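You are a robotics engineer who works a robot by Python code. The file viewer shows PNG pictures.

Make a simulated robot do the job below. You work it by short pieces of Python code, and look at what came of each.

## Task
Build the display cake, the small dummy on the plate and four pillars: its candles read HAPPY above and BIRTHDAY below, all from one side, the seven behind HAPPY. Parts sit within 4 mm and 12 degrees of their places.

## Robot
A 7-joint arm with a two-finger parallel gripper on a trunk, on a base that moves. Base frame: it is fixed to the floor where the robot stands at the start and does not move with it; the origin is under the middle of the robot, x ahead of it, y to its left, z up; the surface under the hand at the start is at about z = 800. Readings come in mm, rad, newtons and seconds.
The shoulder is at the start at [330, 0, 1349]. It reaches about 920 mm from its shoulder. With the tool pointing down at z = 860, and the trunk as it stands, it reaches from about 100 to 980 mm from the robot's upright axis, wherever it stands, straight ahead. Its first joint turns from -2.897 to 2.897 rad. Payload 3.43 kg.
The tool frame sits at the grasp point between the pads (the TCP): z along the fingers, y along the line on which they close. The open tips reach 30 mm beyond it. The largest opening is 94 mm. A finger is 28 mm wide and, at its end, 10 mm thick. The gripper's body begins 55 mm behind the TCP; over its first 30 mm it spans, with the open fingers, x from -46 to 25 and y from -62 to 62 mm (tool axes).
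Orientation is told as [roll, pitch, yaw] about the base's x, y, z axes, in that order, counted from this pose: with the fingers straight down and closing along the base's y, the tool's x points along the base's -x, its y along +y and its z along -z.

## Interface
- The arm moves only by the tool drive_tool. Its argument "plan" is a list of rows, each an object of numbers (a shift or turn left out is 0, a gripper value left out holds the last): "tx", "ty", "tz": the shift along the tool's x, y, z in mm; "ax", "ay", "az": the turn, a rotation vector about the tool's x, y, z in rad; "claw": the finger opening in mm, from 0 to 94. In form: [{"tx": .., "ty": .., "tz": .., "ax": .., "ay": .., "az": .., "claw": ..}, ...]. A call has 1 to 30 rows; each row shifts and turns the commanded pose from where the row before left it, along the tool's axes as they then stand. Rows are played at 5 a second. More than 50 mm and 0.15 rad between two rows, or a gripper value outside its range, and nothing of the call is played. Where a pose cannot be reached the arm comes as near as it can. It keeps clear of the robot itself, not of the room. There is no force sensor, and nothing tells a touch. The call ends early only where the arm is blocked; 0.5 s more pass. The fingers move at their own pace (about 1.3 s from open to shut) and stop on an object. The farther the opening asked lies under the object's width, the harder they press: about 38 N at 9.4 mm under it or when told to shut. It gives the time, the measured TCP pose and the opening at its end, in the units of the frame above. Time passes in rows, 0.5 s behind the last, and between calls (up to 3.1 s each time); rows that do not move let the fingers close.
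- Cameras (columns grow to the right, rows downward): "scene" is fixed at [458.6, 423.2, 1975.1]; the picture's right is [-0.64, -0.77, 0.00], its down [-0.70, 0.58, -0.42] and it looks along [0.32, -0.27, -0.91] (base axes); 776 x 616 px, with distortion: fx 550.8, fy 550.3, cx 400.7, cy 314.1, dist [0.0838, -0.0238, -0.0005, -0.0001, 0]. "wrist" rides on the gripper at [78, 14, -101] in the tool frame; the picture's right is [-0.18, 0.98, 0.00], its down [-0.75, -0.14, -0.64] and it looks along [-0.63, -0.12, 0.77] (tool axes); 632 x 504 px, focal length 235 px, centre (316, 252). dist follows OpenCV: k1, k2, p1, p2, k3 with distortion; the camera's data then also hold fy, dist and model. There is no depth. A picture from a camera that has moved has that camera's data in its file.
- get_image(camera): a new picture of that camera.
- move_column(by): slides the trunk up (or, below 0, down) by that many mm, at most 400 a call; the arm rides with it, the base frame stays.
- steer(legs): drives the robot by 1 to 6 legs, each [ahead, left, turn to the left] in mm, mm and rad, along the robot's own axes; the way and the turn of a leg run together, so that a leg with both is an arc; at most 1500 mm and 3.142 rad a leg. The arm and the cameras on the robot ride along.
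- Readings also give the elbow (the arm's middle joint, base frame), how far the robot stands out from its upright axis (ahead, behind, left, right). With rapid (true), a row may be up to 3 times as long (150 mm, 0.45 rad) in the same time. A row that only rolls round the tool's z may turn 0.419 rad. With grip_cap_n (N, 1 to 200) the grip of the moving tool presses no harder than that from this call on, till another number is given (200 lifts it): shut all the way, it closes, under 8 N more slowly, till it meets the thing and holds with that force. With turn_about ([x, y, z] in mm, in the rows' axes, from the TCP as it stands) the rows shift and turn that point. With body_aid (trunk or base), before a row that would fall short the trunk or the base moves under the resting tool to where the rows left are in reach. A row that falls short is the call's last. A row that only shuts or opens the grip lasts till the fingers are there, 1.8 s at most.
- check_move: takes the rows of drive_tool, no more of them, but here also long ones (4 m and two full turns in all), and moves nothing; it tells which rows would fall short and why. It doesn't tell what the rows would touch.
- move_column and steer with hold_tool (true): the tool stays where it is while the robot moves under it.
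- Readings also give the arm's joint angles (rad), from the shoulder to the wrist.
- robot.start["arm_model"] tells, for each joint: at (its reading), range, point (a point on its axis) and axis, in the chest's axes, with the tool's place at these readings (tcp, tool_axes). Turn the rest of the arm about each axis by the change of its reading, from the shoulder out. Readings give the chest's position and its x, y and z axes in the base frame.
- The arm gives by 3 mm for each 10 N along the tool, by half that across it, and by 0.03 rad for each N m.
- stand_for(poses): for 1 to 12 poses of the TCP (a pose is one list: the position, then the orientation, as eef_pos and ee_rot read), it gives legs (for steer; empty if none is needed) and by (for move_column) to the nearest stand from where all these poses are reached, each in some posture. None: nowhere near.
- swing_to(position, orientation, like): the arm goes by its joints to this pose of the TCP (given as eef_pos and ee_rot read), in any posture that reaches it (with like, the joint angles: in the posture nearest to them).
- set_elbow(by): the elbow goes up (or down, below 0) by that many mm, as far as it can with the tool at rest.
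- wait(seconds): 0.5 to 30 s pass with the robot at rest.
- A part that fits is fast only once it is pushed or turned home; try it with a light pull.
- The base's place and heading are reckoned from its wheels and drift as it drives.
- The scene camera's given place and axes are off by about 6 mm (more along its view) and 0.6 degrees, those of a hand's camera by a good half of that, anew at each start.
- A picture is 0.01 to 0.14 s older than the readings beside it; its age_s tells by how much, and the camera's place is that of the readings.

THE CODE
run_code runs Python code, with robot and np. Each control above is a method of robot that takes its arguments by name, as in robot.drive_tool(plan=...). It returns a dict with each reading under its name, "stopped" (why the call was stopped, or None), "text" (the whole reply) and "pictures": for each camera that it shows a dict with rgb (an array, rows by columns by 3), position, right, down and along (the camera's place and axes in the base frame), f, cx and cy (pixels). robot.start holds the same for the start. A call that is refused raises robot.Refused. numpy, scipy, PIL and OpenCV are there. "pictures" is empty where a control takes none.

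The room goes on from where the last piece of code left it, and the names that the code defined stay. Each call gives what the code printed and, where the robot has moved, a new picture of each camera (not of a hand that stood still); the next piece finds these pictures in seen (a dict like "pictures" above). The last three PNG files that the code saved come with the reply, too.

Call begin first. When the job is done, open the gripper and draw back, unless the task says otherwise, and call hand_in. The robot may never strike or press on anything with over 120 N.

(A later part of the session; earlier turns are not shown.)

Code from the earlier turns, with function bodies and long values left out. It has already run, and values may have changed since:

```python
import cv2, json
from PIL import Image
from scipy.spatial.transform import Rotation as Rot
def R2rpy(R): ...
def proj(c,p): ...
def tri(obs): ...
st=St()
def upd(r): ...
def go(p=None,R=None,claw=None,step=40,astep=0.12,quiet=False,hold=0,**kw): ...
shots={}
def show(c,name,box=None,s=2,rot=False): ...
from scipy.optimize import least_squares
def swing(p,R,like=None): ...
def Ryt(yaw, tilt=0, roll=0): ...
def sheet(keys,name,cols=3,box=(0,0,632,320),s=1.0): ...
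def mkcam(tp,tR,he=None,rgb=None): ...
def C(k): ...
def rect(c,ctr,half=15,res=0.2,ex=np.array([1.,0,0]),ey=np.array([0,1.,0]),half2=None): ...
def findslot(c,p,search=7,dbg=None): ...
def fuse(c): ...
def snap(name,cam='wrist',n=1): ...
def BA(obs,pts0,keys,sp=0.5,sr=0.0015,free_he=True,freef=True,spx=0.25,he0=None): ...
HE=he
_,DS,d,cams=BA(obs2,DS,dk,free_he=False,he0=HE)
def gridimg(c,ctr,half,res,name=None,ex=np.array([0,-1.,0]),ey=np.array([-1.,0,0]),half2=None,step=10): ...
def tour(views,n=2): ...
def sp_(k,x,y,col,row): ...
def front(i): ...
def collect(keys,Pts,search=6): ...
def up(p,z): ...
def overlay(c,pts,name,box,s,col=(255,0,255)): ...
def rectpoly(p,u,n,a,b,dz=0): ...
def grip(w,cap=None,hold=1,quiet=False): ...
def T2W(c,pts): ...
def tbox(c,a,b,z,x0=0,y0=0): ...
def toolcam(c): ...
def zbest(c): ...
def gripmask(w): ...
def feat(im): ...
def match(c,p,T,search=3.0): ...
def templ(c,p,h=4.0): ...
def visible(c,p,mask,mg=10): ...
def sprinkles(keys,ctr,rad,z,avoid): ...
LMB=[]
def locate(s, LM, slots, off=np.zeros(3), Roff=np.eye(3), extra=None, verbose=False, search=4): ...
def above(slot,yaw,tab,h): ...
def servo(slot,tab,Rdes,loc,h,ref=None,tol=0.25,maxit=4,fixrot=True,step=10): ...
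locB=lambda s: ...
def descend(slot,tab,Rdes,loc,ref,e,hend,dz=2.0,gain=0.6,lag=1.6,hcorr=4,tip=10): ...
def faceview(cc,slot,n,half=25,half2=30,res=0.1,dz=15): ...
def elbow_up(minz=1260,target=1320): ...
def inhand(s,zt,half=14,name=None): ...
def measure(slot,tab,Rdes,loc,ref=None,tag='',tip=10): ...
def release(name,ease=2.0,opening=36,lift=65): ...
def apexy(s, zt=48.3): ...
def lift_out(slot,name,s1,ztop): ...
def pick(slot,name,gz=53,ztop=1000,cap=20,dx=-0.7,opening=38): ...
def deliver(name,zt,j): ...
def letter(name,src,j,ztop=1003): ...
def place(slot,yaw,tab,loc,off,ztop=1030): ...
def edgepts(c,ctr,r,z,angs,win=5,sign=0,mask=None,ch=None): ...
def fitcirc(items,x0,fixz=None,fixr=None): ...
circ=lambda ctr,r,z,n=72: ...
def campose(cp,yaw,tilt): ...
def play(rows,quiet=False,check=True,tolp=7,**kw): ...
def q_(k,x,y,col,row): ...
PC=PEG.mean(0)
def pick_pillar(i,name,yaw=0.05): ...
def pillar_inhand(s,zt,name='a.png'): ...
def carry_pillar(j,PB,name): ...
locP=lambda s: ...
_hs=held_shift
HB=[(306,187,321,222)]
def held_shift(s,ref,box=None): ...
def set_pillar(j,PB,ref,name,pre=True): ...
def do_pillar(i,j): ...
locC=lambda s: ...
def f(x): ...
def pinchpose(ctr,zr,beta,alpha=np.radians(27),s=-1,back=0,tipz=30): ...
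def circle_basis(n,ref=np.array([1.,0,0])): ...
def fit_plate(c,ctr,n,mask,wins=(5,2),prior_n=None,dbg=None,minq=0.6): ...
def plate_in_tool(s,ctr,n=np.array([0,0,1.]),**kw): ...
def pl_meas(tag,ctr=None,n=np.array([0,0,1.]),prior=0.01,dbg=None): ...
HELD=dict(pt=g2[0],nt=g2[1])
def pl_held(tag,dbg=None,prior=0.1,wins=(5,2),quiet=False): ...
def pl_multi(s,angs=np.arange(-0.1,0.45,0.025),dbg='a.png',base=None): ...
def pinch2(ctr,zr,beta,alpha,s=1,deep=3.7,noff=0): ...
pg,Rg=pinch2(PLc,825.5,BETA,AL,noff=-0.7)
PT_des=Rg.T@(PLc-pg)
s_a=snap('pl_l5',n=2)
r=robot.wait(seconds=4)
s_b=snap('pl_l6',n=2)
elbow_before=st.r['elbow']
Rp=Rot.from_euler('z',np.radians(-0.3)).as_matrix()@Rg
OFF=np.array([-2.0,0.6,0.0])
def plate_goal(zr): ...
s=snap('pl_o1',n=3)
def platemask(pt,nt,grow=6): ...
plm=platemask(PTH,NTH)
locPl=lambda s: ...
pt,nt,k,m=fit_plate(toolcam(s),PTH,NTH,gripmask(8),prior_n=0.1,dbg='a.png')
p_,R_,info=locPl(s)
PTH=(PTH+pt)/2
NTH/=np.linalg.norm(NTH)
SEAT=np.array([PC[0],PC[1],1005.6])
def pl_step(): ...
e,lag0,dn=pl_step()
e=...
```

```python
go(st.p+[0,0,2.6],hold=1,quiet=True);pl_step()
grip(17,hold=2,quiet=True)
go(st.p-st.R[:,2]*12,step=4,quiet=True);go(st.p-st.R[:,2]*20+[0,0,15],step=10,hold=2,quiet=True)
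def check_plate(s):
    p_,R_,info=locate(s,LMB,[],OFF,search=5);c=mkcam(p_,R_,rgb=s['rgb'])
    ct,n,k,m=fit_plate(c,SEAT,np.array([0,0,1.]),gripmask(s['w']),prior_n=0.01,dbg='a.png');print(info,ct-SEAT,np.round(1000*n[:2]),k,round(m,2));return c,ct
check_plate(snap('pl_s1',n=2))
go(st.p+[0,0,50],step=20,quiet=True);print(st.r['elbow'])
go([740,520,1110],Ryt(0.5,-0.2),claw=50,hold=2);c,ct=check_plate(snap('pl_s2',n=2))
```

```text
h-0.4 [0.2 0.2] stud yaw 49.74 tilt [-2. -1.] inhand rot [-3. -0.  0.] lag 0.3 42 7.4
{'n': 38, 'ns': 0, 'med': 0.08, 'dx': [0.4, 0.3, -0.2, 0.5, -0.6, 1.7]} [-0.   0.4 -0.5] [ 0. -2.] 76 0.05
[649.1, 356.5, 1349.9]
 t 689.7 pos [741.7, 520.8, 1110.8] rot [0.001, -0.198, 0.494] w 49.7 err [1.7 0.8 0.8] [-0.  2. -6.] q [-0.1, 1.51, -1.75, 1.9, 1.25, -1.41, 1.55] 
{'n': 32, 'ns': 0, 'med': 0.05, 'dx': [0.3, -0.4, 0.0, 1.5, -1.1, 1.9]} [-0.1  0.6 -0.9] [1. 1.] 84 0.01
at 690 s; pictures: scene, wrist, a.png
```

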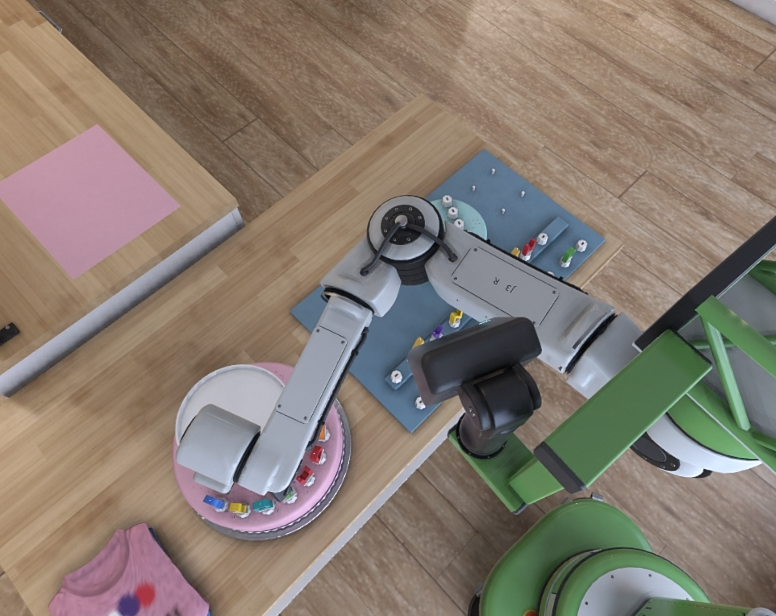

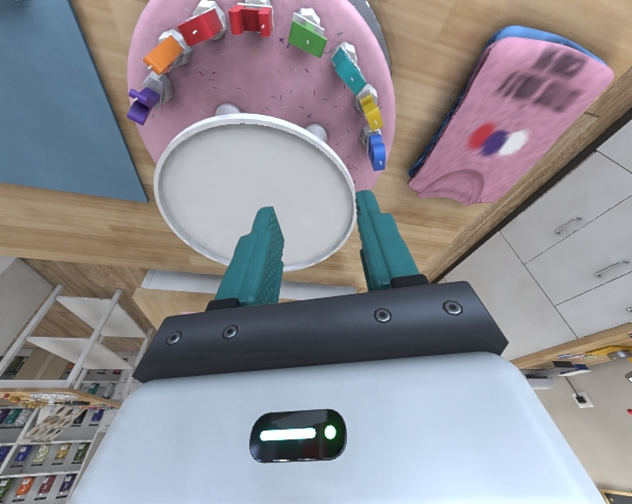

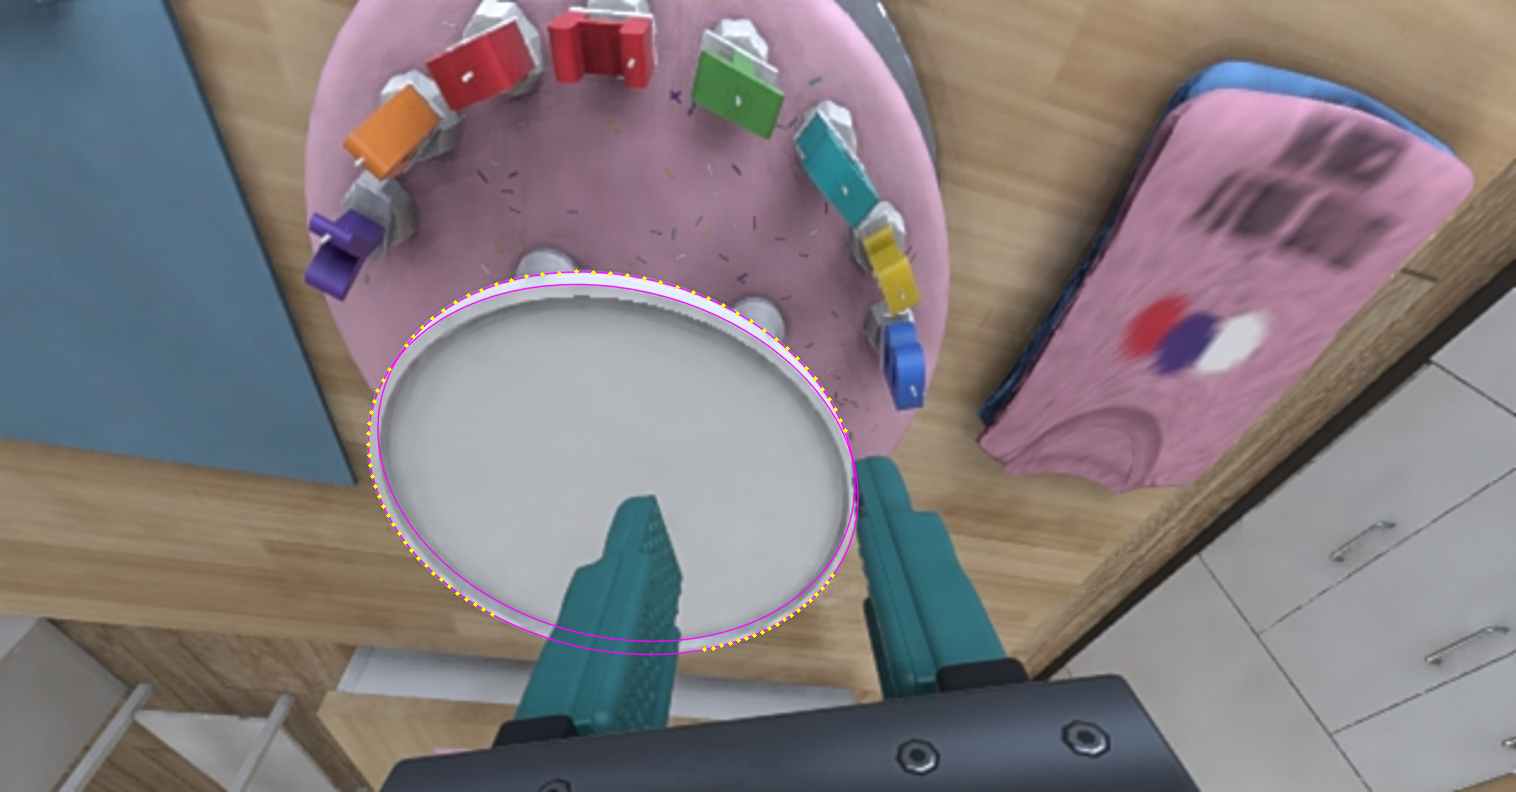

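```python
go([800,300,1110],Ryt(0.3),claw=94,quiet=True);go([880,0,1030],Ryt(0.3),quiet=True)
tour([('g1',[870,-60,980],-0.5,-0.2,0),('g2',[925,-120,980],-0.33,0,0),('g3',[890,-170,980],0.6,-0.15,0),('g4',[915,-150,985],1.24,0,0),('g5',[900,-100,985],2.6,0,0),('g6',[915,-130,985],2.8,0,0)])
gk=[k for k in ('g1','g2','g3','g4','g5','g6') if k in shots]
o=collect(gk,DS,7);print(len(o))
_,DS2,d,cams=BA(o,DS,gk,free_he=False,he0=HE);print(DS2-DS)
for k,c in zip(gk,cams): shots[k]['ap']=c['tp'];shots[k]['aR']=c['tR']
L0=sprinkles(gk,[936,-124],84,876,[(p,18) for p in DS2]);zz=[]
for p,T,k0 in L0:
    ob=[]
    for k in gk:
        c=C(k)
        if not visible(c,p,gripmask(94)): continue
        q,mx=match(c,p,T,2.5)
        if q is not None and mx>0.8: ob.append((c,*proj(c,q)))
    if len(ob)>=4:
        q,res=tri(ob)
        if np.abs(res).max()<0.7: zz.append(q)
zz=np.array(zz);print(len(L0),len(zz),np.median(zz[:,2]),np.std(zz[:,2]))
sheet(gk,'a.png',2,s=1.2)
```

```text
g1 [1.16, 1.33, -2.02, 1.94, 0.96, -1.23, 1.46] [561.4, -222.9, 1281.9] [-1.9 -0.7  0.4]
g2 [1.02, 1.37, -1.9, 1.52, 1.38, -1.23, 0.9] [610.7, -198.8, 1302.0] [-2.2  0.1  0. ]
g3 [1.21, 1.42, -1.98, 1.64, 1.4, -1.03, -0.12] [549.1, -237.9, 1313.4] [-2.1  0.3 -0.4]
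g4 [1.04, 1.45, -2.0, 1.52, 1.46, -1.14, -0.71] [603.3, -210.0, 1330.4] [-0.8  0.8  0.2]
g5 [1.01, 1.52, -2.07, 1.67, 1.45, -1.08, -1.9] [610.8, -209.1, 1348.8] [-1.9  0.8 -0.2]
g6 [1.0, 1.5, -2.05, 1.56, 1.5, -1.09, -2.22] [613.5, -201.8, 1344.0] [-0.4  0.1 -0.6]
35
rms px 0.038 he [-0.0, -0.0, 0.0, -0.0, -0.0, -0.0, 0.0, 0.0, -0.0] sd [0.0, 0.0, 0.0, 0.0, 0.0, 0.0, 0.0, 0.0, 0.0, 0.36, 0.26, 0.54]
[[-0.5 -0.5  0.4]
 [-0.3 -0.5  0.3]
 [-0.2 -0.4  0.2]
 [-0.1 -0.3  0. ]
 [ 0.  -0.2 -0.1]
 [ 0.  -0.6  0.2]]
46 31 877.7061520372374 0.11719851433152803
at 705 s; pictures: scene, wrist, a.png
```

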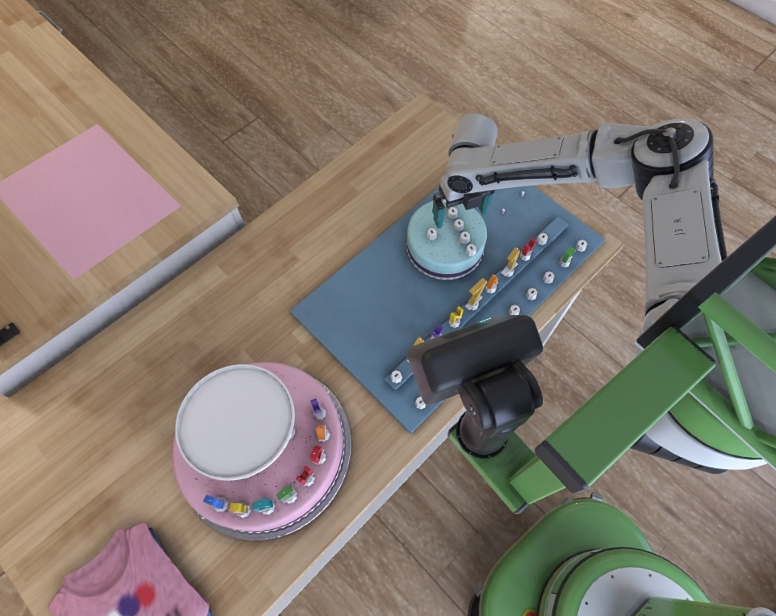

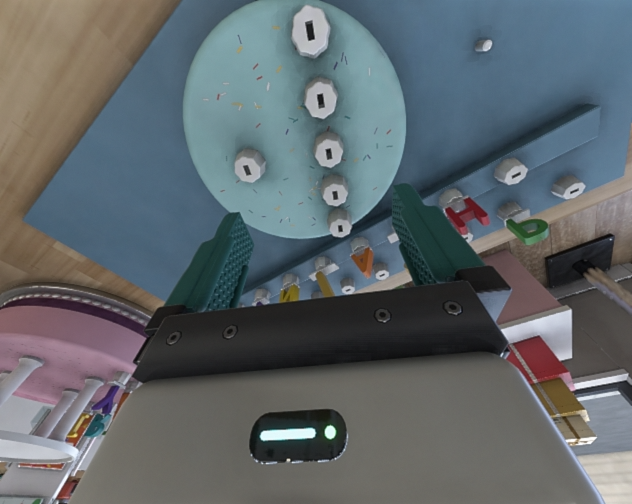

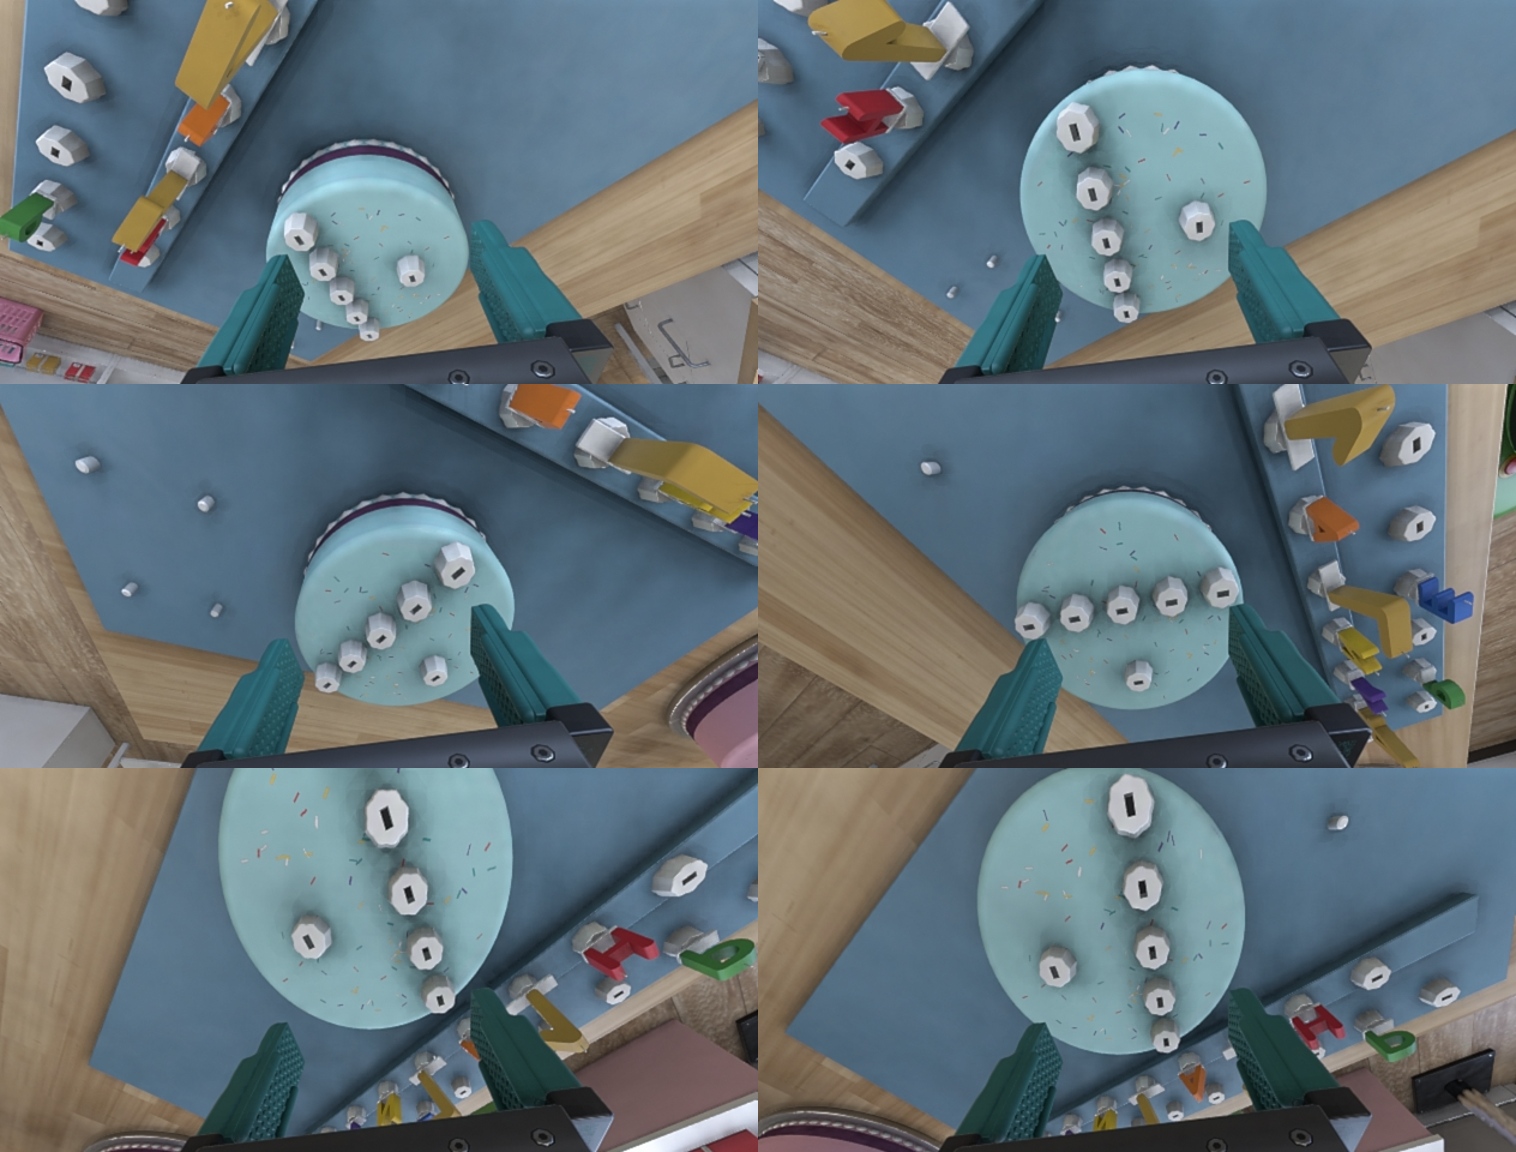

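```python
ZD=877.7
L0=sprinkles(gk,[936,-124],86,ZD,[(p,17) for p in DS2]);LMD=[]
for p,T,k0 in L0:
    qs=[]
    for k in gk:
        c=C(k)
        if not visible(c,p,gripmask(94)): continue
        q,mx=match(c,p,T,2.0)
        if q is not None and mx>0.8 and np.linalg.norm(q-p)<0.7: qs.append(q)
    if len(qs)>=3: LMD.append((np.mean(qs,0),T))
print(len(LMD))
x=np.array([936.3,-124,872,92.]);an=np.radians(np.arange(0,360,4))
for win in (5,2):
    items=[]
    for k in gk:
        c=C(k)
        for t,uv,g in edgepts(c,x[:2],x[3],x[2],an,win,-1,gripmask(94),ch=lambda g:g[:,:,1]):
            d=np.array([np.cos(t),np.sin(t)]);p=x[:2]+d*x[3]
            if d@(c['position'][:2]-p)<-15: items.append((c,uv))
    x,m=fitcirc(items,x);print(x,m,len(items))
DC=x.copy()
bk=DS2[5]-DS2[2];bk[2]=0;bk/=np.linalg.norm(bk);rw=DS2[0]-DS2[4];rw[2]=0;rw/=np.linalg.norm(rw)
print('centre rel. middle slot: back',(DC[:2]-DS2[2][:2])@bk[:2],'along',(DC[:2]-DS2[2][:2])@rw[:2],np.degrees(np.arctan2(bk[1],bk[0])),np.degrees(np.arctan2(rw[1],rw[0])))
c=C('e2');d=np.array([DC[0]-c['position'][0],DC[1]-c['position'][1],0]);d/=np.linalg.norm(d)
i1=overlay(C('g1'),[circ(DC,92,z) for z in(806.7,877)]+[circ(DC,96,806.7)],None,(210,100,410,290),4)
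i2=overlay(C('e2'),[circ(DC,92,z,200)[10:110] for z in(806.7,877)]+[circ(DC,96,806.7,200)[10:110]],None,(0,100,230,290),4)
Image.fromarray(np.hstack([i1,i2])).save('a.png')
```

```text
39
[ 936.6 -122.8  874.1   92.3] 0.17539687627484568 290
[ 936.7 -122.9  874.2   92.2] 0.1857232859787743 282
centre rel. middle slot: back 27.707641478864314 along -0.10523224540458893 70.62306175478044 -19.38817313254496
at 705 s; pictures: a.png
```

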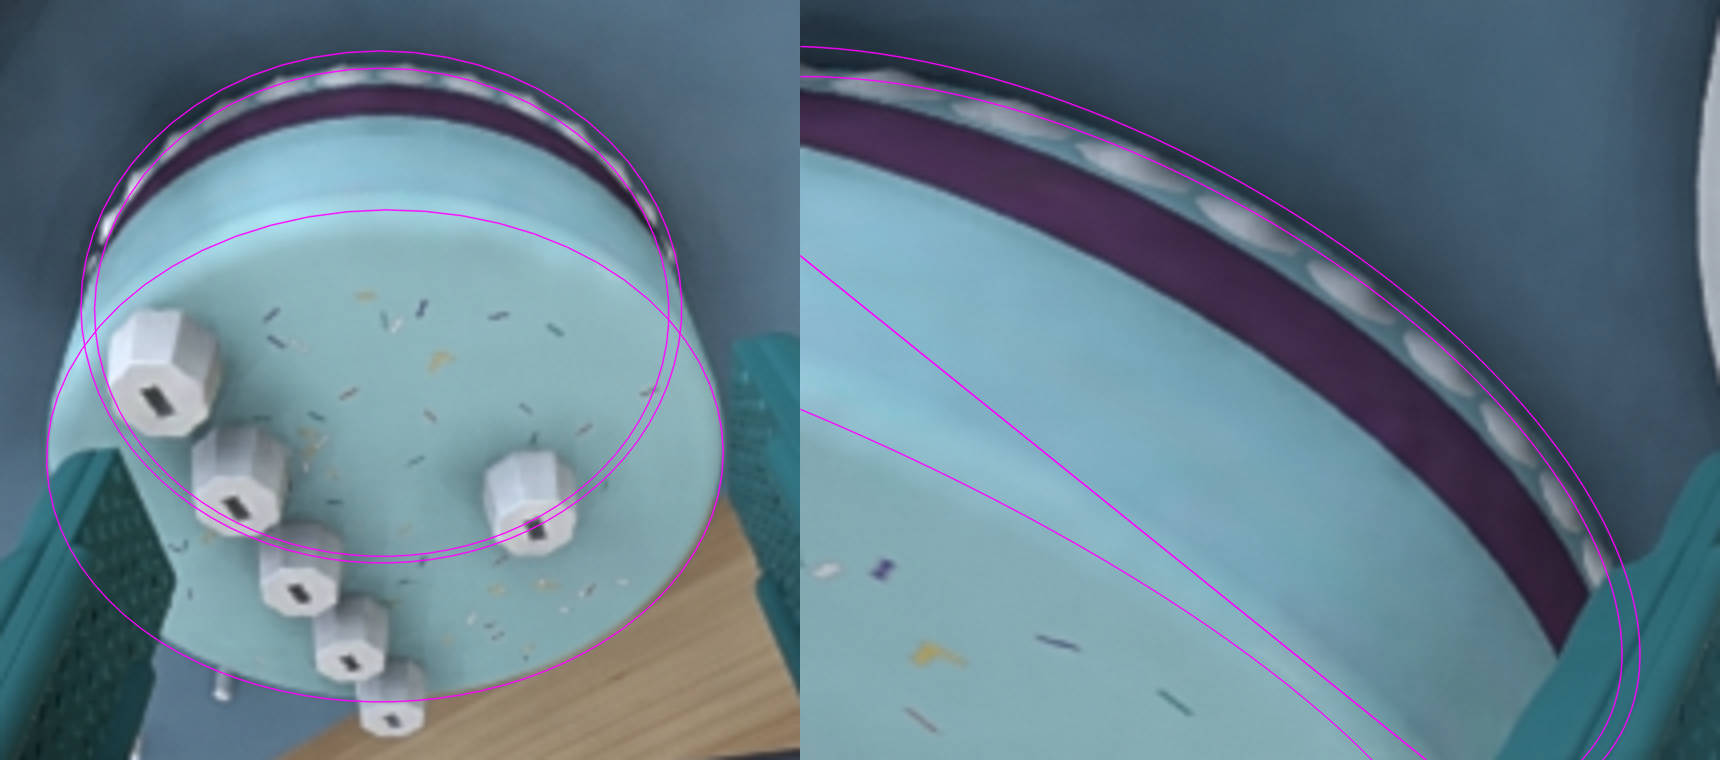

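```python
DCc=np.array([*(DS2[2][:2]+27.9*bk[:2]),ZD]);YD=np.arctan2(bk[1],bk[0])+np.pi/2
locD=lambda s,slots=DS2: locate(s,LMD,slots,np.zeros(3),search=5)
Rd=Ryt(YD);G=np.array([0,0.2,32.0])
tgt=up(DS2[2],ZD)
go(tgt-Rd@G+[0,0,45],Rd,claw=44,hold=3,quiet=True)
HB[0]=(306,187,321,222)
e,ea,s,info=measure(tgt,G,Rd,locD,tip=0);print(info)
assert np.hypot(e[0],e[1])<4
for h in (20,6,0,0):
    go(st.p-(e-[0,0,h]),step=8,hold=2,quiet=True);e,ea,s,info=measure(tgt,G,Rd,locD,tip=0)
    if h==0 and np.abs(e).max()<0.6: break
shots['D_pre']=s;print(ea*1000)
show(s,'a.png',(180,20,460,300),3.5)
```

```text
[h44.3 x-2.9 y0.2 lag-0.7 n20] {'n': 20, 'ns': 6, 'med': 0.05, 'dx': [-1.5, 0.3, -1.2, -1.7, 0.3, -0.2]}
[h20.3 x0.3 y0.1 lag-0.4 n16] [h6.0 x0.9 y0.8 lag-0.4 n13] [h-0.5 x0.0 y0.4 lag-0.9 n10] [-3.5 -3.2 -7.1]
at 709 s; pictures: scene, wrist, a.png
```

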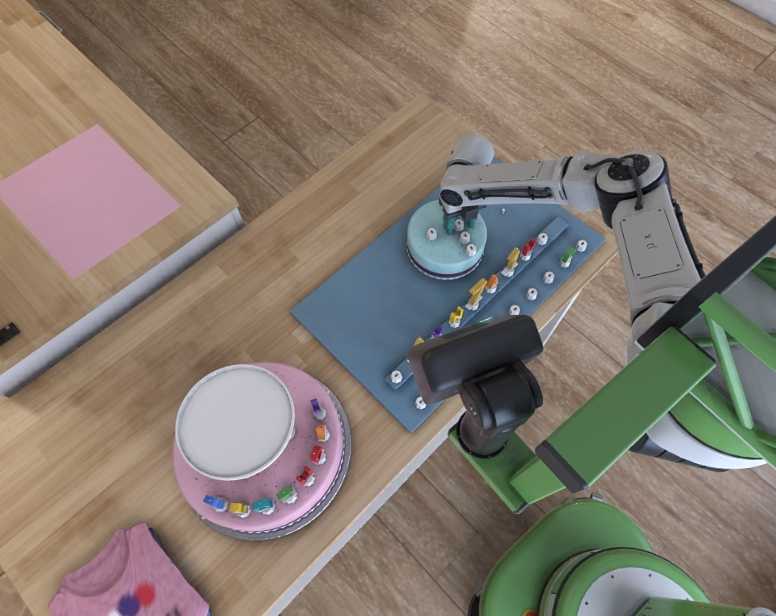

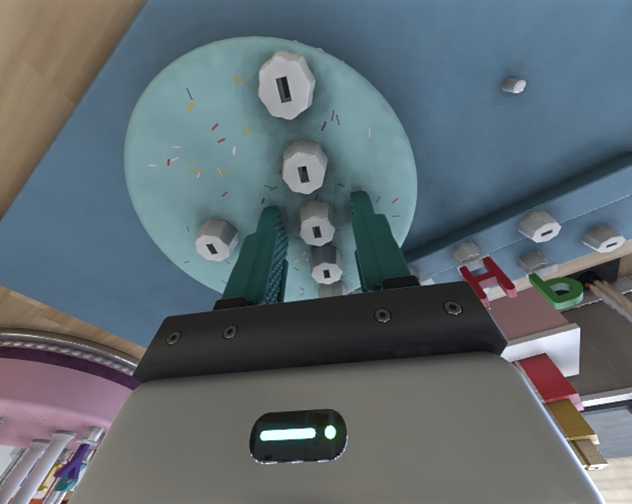

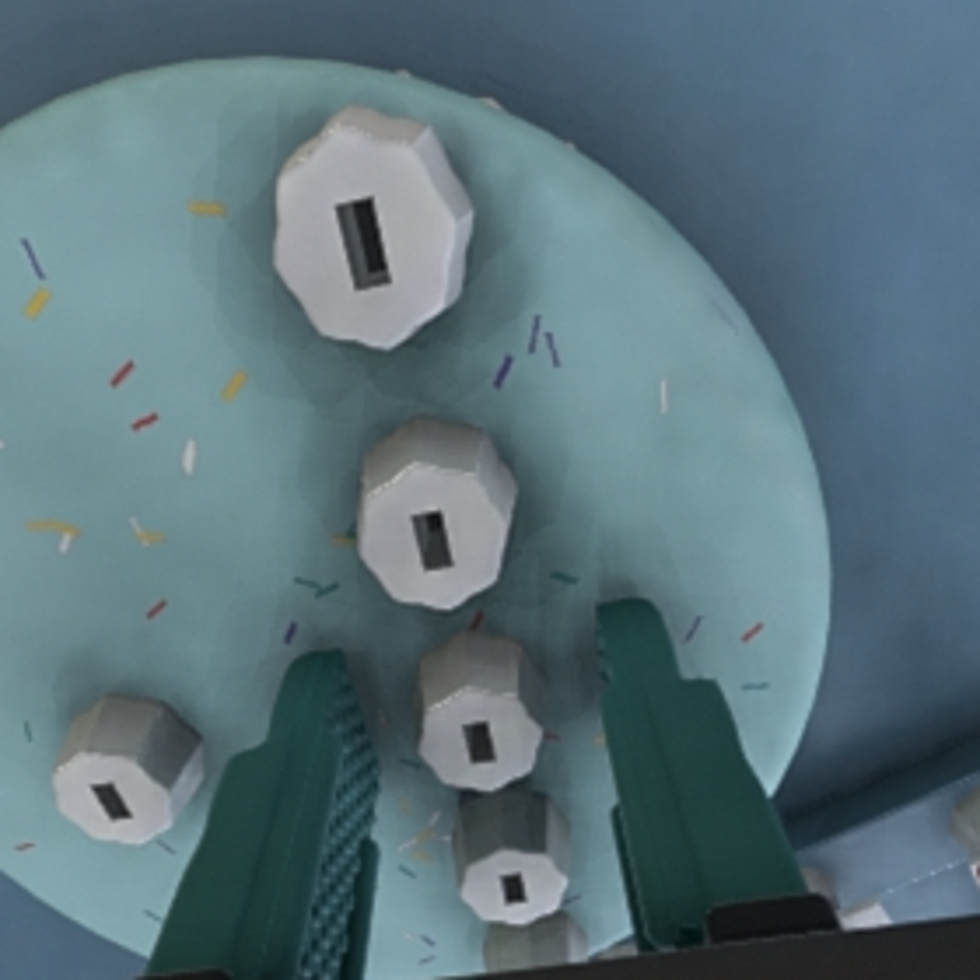

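```python
def locate_free(s,p0,Rr,LM,slots,extra=None,search=(5,1.5),sp=10.,sr=30.):
    p,R=p0.copy(),Rr.copy();mask=gripmask(s['w'])
    if extra is not None: mask=mask|extra
    for se in search:
        c=mkcam(p,R,rgb=s['rgb']);P3=[];UV=[];ns=0
        for q,T in LM:
            if not visible(c,q,mask): continue
            m,mx=match(c,q,T,se)
            if m is not None and mx>0.72: P3.append(q);UV.append(proj(c,m))
        for q in slots:
            if not visible(c,q,mask,6): continue
            f=findslot(c,q,se+1)
            if f and 7.4<f['L']<9.1 and 3.7<f['W']<5.0: P3+=[q,q];UV+=[f['uv'],f['uv']];ns+=1
        if len(P3)-ns<4: print('few landmarks',len(P3)); return p0,Rr,None
        P3=np.array(P3);UV=np.array(UV);pa,Ra=p.copy(),R.copy()
        def f(x):
            cc=mkcam(pa+x[:3],Rot.from_rotvec(x[3:]/1000).as_matrix()@Ra)
            return np.concatenate([(proj(cc,P3)-UV).ravel()/0.2,x[:3]/sp,x[3:]/sr])
        so=least_squares(f,np.zeros(6),loss='soft_l1');so=least_squares(f,so.x,loss='cauchy',f_scale=2)
        p=pa+so.x[:3];R=Rot.from_rotvec(so.x[3:]/1000).as_matrix()@Ra
    return p,R,dict(n=len(P3)-2*ns,ns=ns,med=round(float(np.median(np.abs(so.fun[:-6]))*0.2),2))
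DH=dict(p=tgt-Rd@G,R=Rd.copy())
def d_held(tag):
    s=snap(tag,n=2);p_,R_,info=locate_free(s,DH['p'],DH['R'],LMD,DS2,search=(6,3,1.5))
    if info: DH.update(p=p_,R=R_)
    Rw=s['aR']@R_.T;bot=s['ap']+Rw@(up(DCc,806.7)-p_)
    print(tag,'socket in tool',R_.T@(tgt-p_),'world rot mrad',np.round(1000*Rot.from_matrix(Rw).as_rotvec()),'bottom ctr',bot,info,'w',st.r['width'])
    return s,info
grip(0,200,hold=3,quiet=True);d_held('D_g')
for dz in (3,4,6):
    go(st.p+[0,0,dz],step=2,hold=2,quiet=True);s,info=d_held('D_l')
    if not info: break
```

```text
D_g socket in tool [ 0.4  0.1 31.7] world rot mrad [ 0. -1. -1.] bottom ctr [ 937.5 -123.   806.6] {'n': 15, 'ns': 4, 'med': 0.06} w 18.0
D_l socket in tool [ 0.4  0.1 31.7] world rot mrad [-2.  1. -2.] bottom ctr [ 937.7 -123.7  807.8] {'n': 15, 'ns': 4, 'med': 0.06} w 18.0
D_l socket in tool [ 0.4  0.1 31.7] world rot mrad [-2.  1. -3.] bottom ctr [ 937.  -123.2  813.4] {'n': 15, 'ns': 4, 'med': 0.06} w 18.0
D_l socket in tool [ 0.4  0.1 31.7] world rot mrad [ 6.  3. -3.] bottom ctr [ 936.7 -122.4  819.9] {'n': 15, 'ns': 4, 'med': 0.05} w 18.0
at 714 s; pictures: scene, wrist
```

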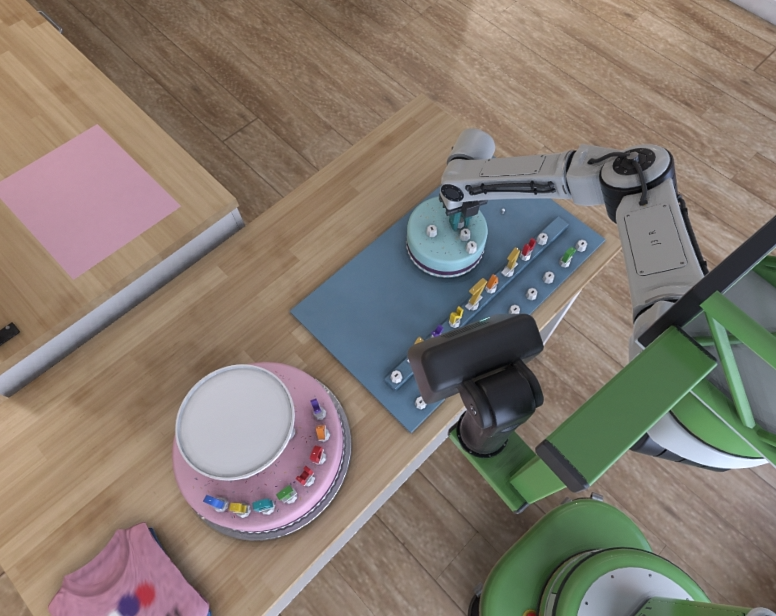

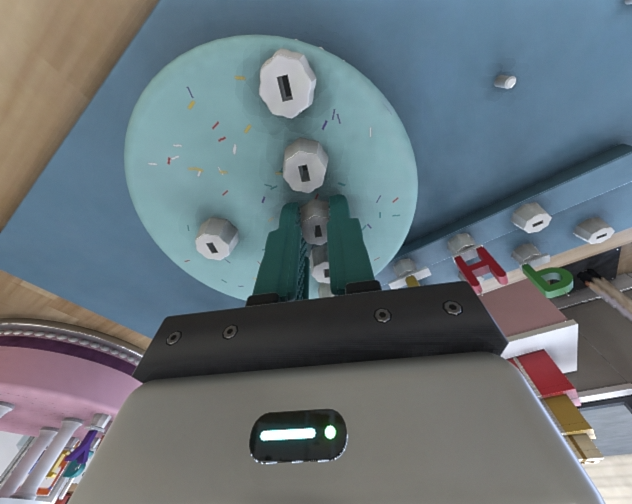

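```python
go(st.p+[0,0,40],step=8,hold=1,quiet=True);d_held('D_l2')
BOT=DH['R'].T@(up(DCc,806.7)-DH['p']);print(BOT)
dyaw=np.radians(184.76)-(np.arctan2(bk[1],bk[0])+np.pi)
Rdn=Rot.from_euler('z',dyaw).as_matrix()@DH['R'];print(np.degrees(dyaw),R2rpy(Rdn))
OFF=np.array([-1.7,0.5,-0.3])
PLT=np.array([828.65,492.2,1005.1-4.2])
pd_=PLT-OFF-Rdn@BOT;print(pd_)
go(up(st.p,pd_[2]+35),step=15,quiet=True);d_held('D_l3')
go([850,200,pd_[2]+35],Ryt(2.2),step=18,astep=0.05,quiet=True);print(st.r['elbow'])
go(pd_+[0,0,35],Rdn,step=18,astep=0.05,hold=3);print(st.r['elbow']);d_held('D_o')
```

```text
D_l2 socket in tool [ 0.4  0.1 31.7] world rot mrad [ 7.  6. -3.] bottom ctr [ 937.2 -121.5  859.6] {'n': 14, 'ns': 4, 'med': 0.05} w 18.0
[ -0.  -27.9 102.7]
-65.86306175478045 [0.  0.  1.6]
[ 802.7  489.9 1103.9]
D_l3 socket in tool [ 0.4  0.1 31.7] world rot mrad [ 6.  4. -4.] bottom ctr [ 937.5 -123.1 1036.7] {'n': 15, 'ns': 4, 'med': 0.06} w 18.0
[708.4, -95.5, 1461.2]
 t 726.7 pos [804.5, 489.9, 1139.4] rot [-0.004, -0.003, 1.648] w 18.0 err [ 1.8 -0.   0.5] [ 8. -5. -1.] q [-0.1, 1.72, -1.84, 1.68, 1.7, -1.29, 0.08] 
[750.7, 158.7, 1432.1]
D_o socket in tool [ 0.4  0.1 31.7] world rot mrad [    8.     2. -1152.] bottom ctr [ 831.9  492.5 1036.7] {'n': 15, 'ns': 4, 'med': 0.06} w 18.0
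at 727 s; pictures: scene, wrist
```

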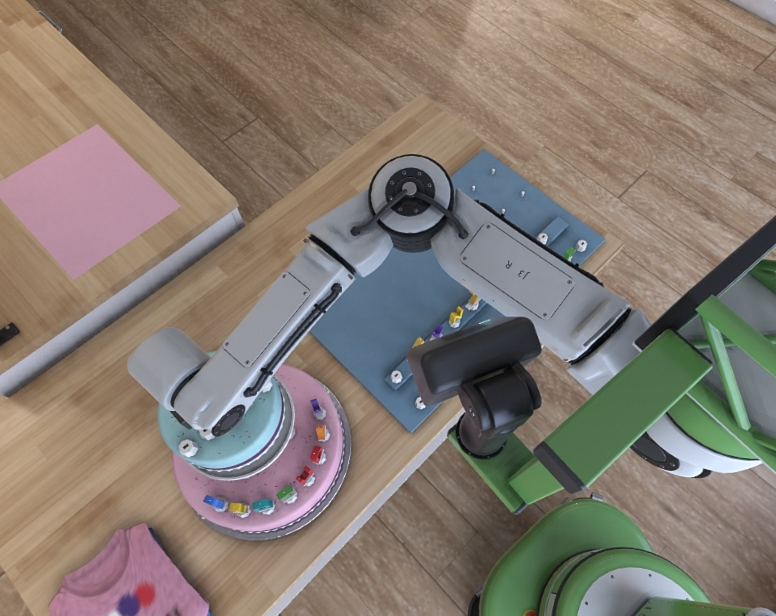

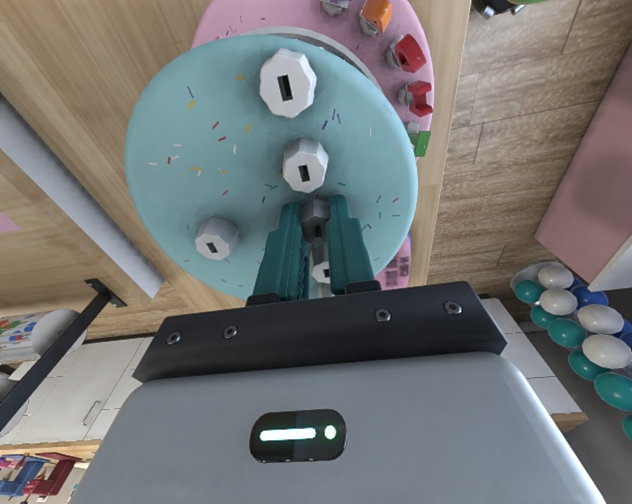

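```python
def d_err(tag='m',dbg=None):
    s=snap(tag,n=2);c=C(s);Rw=s['aR']@DH['R'].T;bot=s['ap']+s['aR']@BOT
    # the visible arc of the plate's rim, robot frame
    ctr=PLT-OFF;zr=ctr[2]+4.2
    dm=np.zeros((504,632),np.uint8);cd=mkcam(DH['p'],DH['R'])
    cv2.fillConvexPoly(dm,cv2.convexHull(proj(cd,np.array(circ(DCc,94,874)+circ(DCc,96,810))).astype(np.int32)),1)
    it=[]
    for t in np.radians(np.arange(180,330,2)):
        p=np.array([ctr[0]+102.2*np.cos(t),ctr[1]+102.2*np.sin(t),zr]);u,v=proj(c,p)
        if not(3<v<500) or dm[int(v)+2,int(u)]: continue
        r=edgepts(c,ctr[:2],102.2,zr,[t],4,-1,ch=lambda g:g[:,:,1])
        if r and r[0][2]>0.8: it.append((c,r[0][1]))
    arc=None
    if len(it)>12:
        x,m=fitcirc(it,np.array([ctr[0],ctr[1],zr,102.2]),zr,102.2);arc=(bot[:2]-x[:2],len(it),round(m,2))
    if dbg: overlay(c,[circ(ctr,102.2,zr,180)],dbg,(200,0,440,130),6)
    print('read',bot-ctr,'tilt',np.round(1000*Rw[:2,2]),'arc',arc,'lag %.1f'%(s['ap'][2]-st.p[2]))
    return bot-ctr,Rw,arc,s
e,Rw,arc,s=d_err()
Rc=Rot.from_rotvec(np.cross(Rw[:,2],[0,0,1])).as_matrix()@st.R
go(st.p+[-0.5*e[0],-0.5*e[1],-14],Rc,step=5,hold=2,quiet=True);e,Rw,arc,s=d_err()
go(st.p+[-0.5*e[0],-0.5*e[1],9-e[2]],step=4,hold=2,quiet=True);e,Rw,arc,s=d_err(dbg='a.png')
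```

```text
read [ 1.6  0.9 35.6] tilt [-2. -7.] arc (array([1.6, 0.2]), 29, np.float64(0.05)) lag 0.5
read [ 1.4 -0.9 21.3] tilt [-1.  1.] arc (array([ 0.3, -1.3]), 21, np.float64(0.04)) lag 0.2
read [ 0.6 -0.1  8.5] tilt [-0.  1.] arc (array([-0.2, -0.5]), 23, np.float64(0.05)) lag -0.2
at 729 s; pictures: scene, wrist, a.png
```

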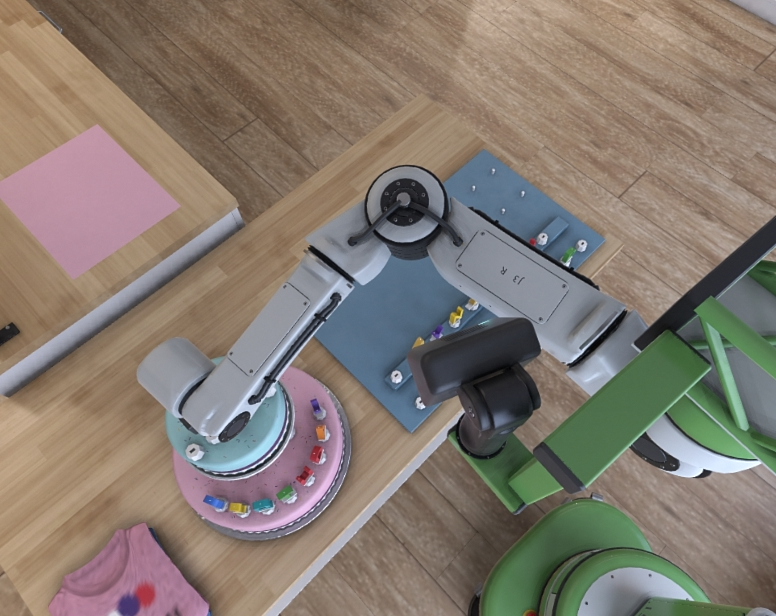

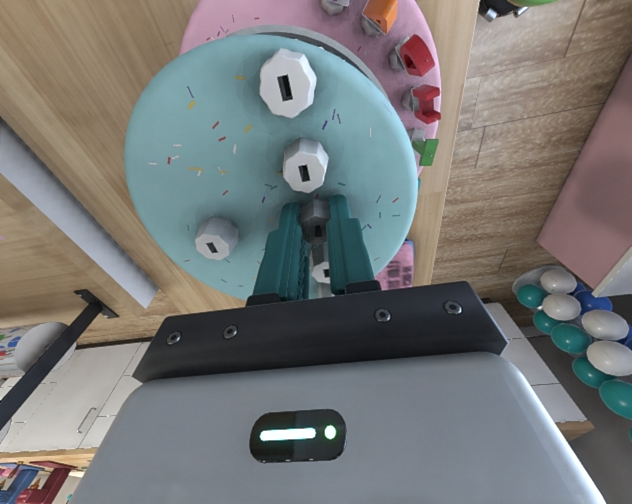

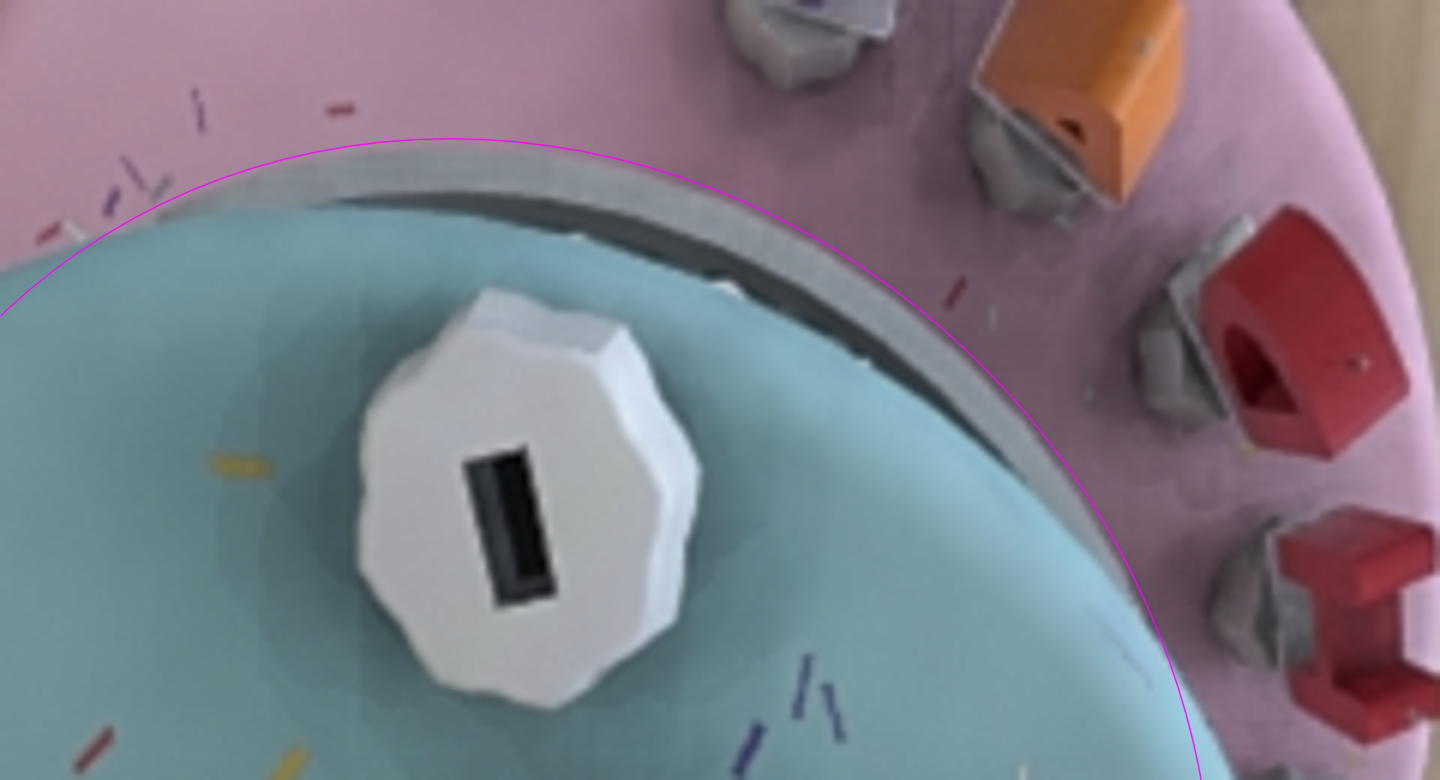

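```python
for i in range(9):
    ex=np.array([arc[0][0],arc[0][1]]) if arc else e[:2]
    d=[-0.4*ex[0],-0.4*ex[1],-2] if e[2]>3 else [0,0,-1.5]
    go(st.p+d,hold=1,quiet=True);e,Rw,arc,s=d_err()
    if s['ap'][2]-st.p[2]>2.3: break
d_held('D_down')
assert abs(e[2])<2
go(st.p+[0,0,1.8],hold=1,quiet=True);grip(40,hold=2,quiet=True)
go(st.p+[0,0,25],step=8,quiet=True);go(st.p+[0,0,40],step=20,hold=2)
```

```text
read [ 0.1 -0.7  6.6] tilt [-0.  2.] arc (array([-0.1, -0.4]), 27, np.float64(0.05)) lag -0.1
read [ 0.6 -0.1  5.6] tilt [0. 1.] arc (array([ 0.2, -0.3]), 26, np.float64(0.05)) lag 0.9
read [0.3 0.7 2.2] tilt [-1.  1.] arc (array([-0.6,  0.4]), 30, np.float64(0.06)) lag -0.5
read [-1.3  0.3  0.6] tilt [0. 1.] arc (array([-0.5,  0.7]), 23, np.float64(0.05)) lag -0.7
read [-0.6  0.3  0.3] tilt [0. 2.] arc (array([-0.5,  0.6]), 24, np.float64(0.05)) lag 0.6
read [-0.2  1.1 -1.8] tilt [-2. -0.] arc (array([-0.3,  0.8]), 27, np.float64(0.08)) lag -0.1
read [-0.6  0.7 -1.9] tilt [-3. -0.] arc (array([-0.7,  0.4]), 28, np.float64(0.06)) lag 1.3
read [-0.5  0.8 -2. ] tilt [-3. -0.] arc (array([-0.7,  0.4]), 26, np.float64(0.06)) lag 2.7
D_down socket in tool [ 0.4  0.1 31.7] world rot mrad [    2.    -2. -1153.] bottom ctr [829.8 492.3 999.2] {'n': 15, 'ns': 4, 'med': 0.06} w 18.0
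 t 738.0 pos [803.2, 491.7, 1166.4] rot [0.004, 0.01, 1.638] w 39.6 err [2.  1.3 0.4] [  1.  -1. -11.] q [-0.1, 1.75, -1.79, 1.67, 1.74, -1.34, 0.08]
at 738 s; pictures: scene, wrist
```

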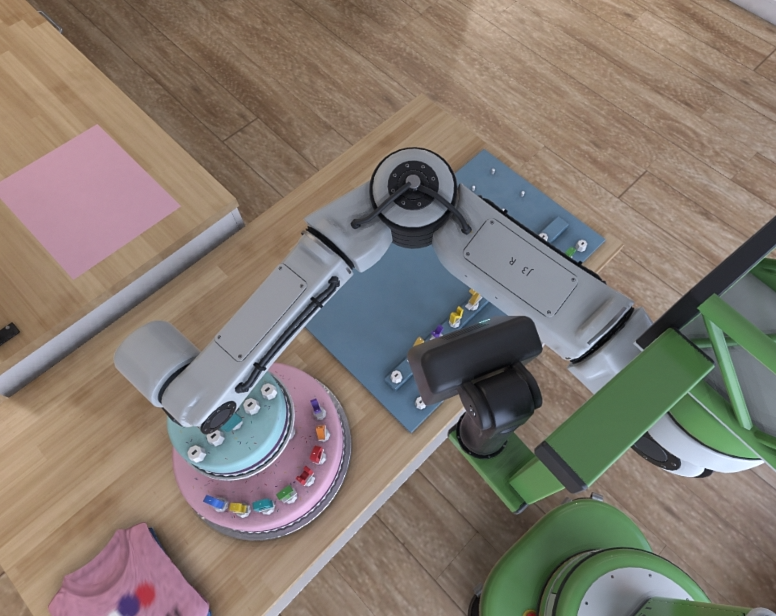

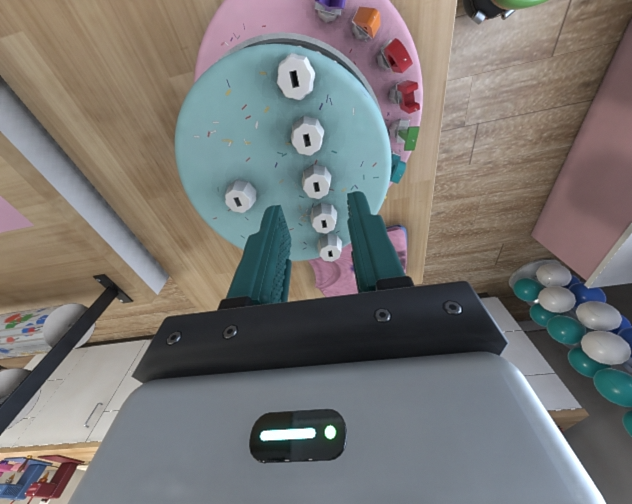

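```python
import inspect
s=snap('d_top',n=2); sc=snap('sc',cam='scene')
Image.fromarray(s['rgb']).resize((1264,1008),Image.BICUBIC).save('a.png')
Image.fromarray(sc['rgb']).resize((1552,1232),Image.BICUBIC).save('b.png')
print(np.round([q for q,T in LMD],1))
```

```text
[[ 999.8 -130.6  877.7]
 [ 993.5 -129.5  877.7]
 [ 986.2 -131.4  877.7]
 [ 940.  -172.3  877.7]
 [ 972.2 -179.2  877.7]
 [ 958.3 -135.9  877.7]
 [ 918.5 -187.2  877.7]
 [ 913.5 -196.7  877.7]
 [ 878.2  -79.6  877.7]
 [ 868.   -98.9  877.7]
 [ 987.8 -106.3  877.7]
 [1000.3  -95.9  877.7]
 [ 954.8 -126.   877.7]
 [ 873.7 -103.5  877.7]
 [ 889.3  -73.2  877.7]
 [ 886.3  -81.4  877.7]
 [ 970.3 -109.2  877.7]
 [ 908.  -185.   877.7]
 [ 902.8 -193.5  877.7]
 [ 901.8  -60.2  877.7]
 [ 903.3 -175.8  877.7]
 [ 904.  -171.7  877.7]
 [ 906.5 -165.   877.7]
 [ 901.7  -77.5  877.7]
 [ 913.2  -52.7  877.7]
 [ 895.5 -100.8  877.7]
 [ 873.2 -170.   877.7]
 [ 920.1 -128.9  877.7]
 [ 895.7 -111.7  877.7]
 [ 898.  -117.1  877.7]
 [ 915.   -90.3  877.7]
 [ 902.2 -115.6  877.7]
 [ 902.1 -120.8  877.7]
 [ 923.  -103.4  877.7]
 [ 927.3  -70.8  877.7]
 [ 943.8  -44.9  877.7]
 [ 869.  -140.   877.7]
 [ 943.6  -63.1  877.7]
 [ 912.  -155.9  877.7]]
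at 738 s; pictures: a.png, b.png
```

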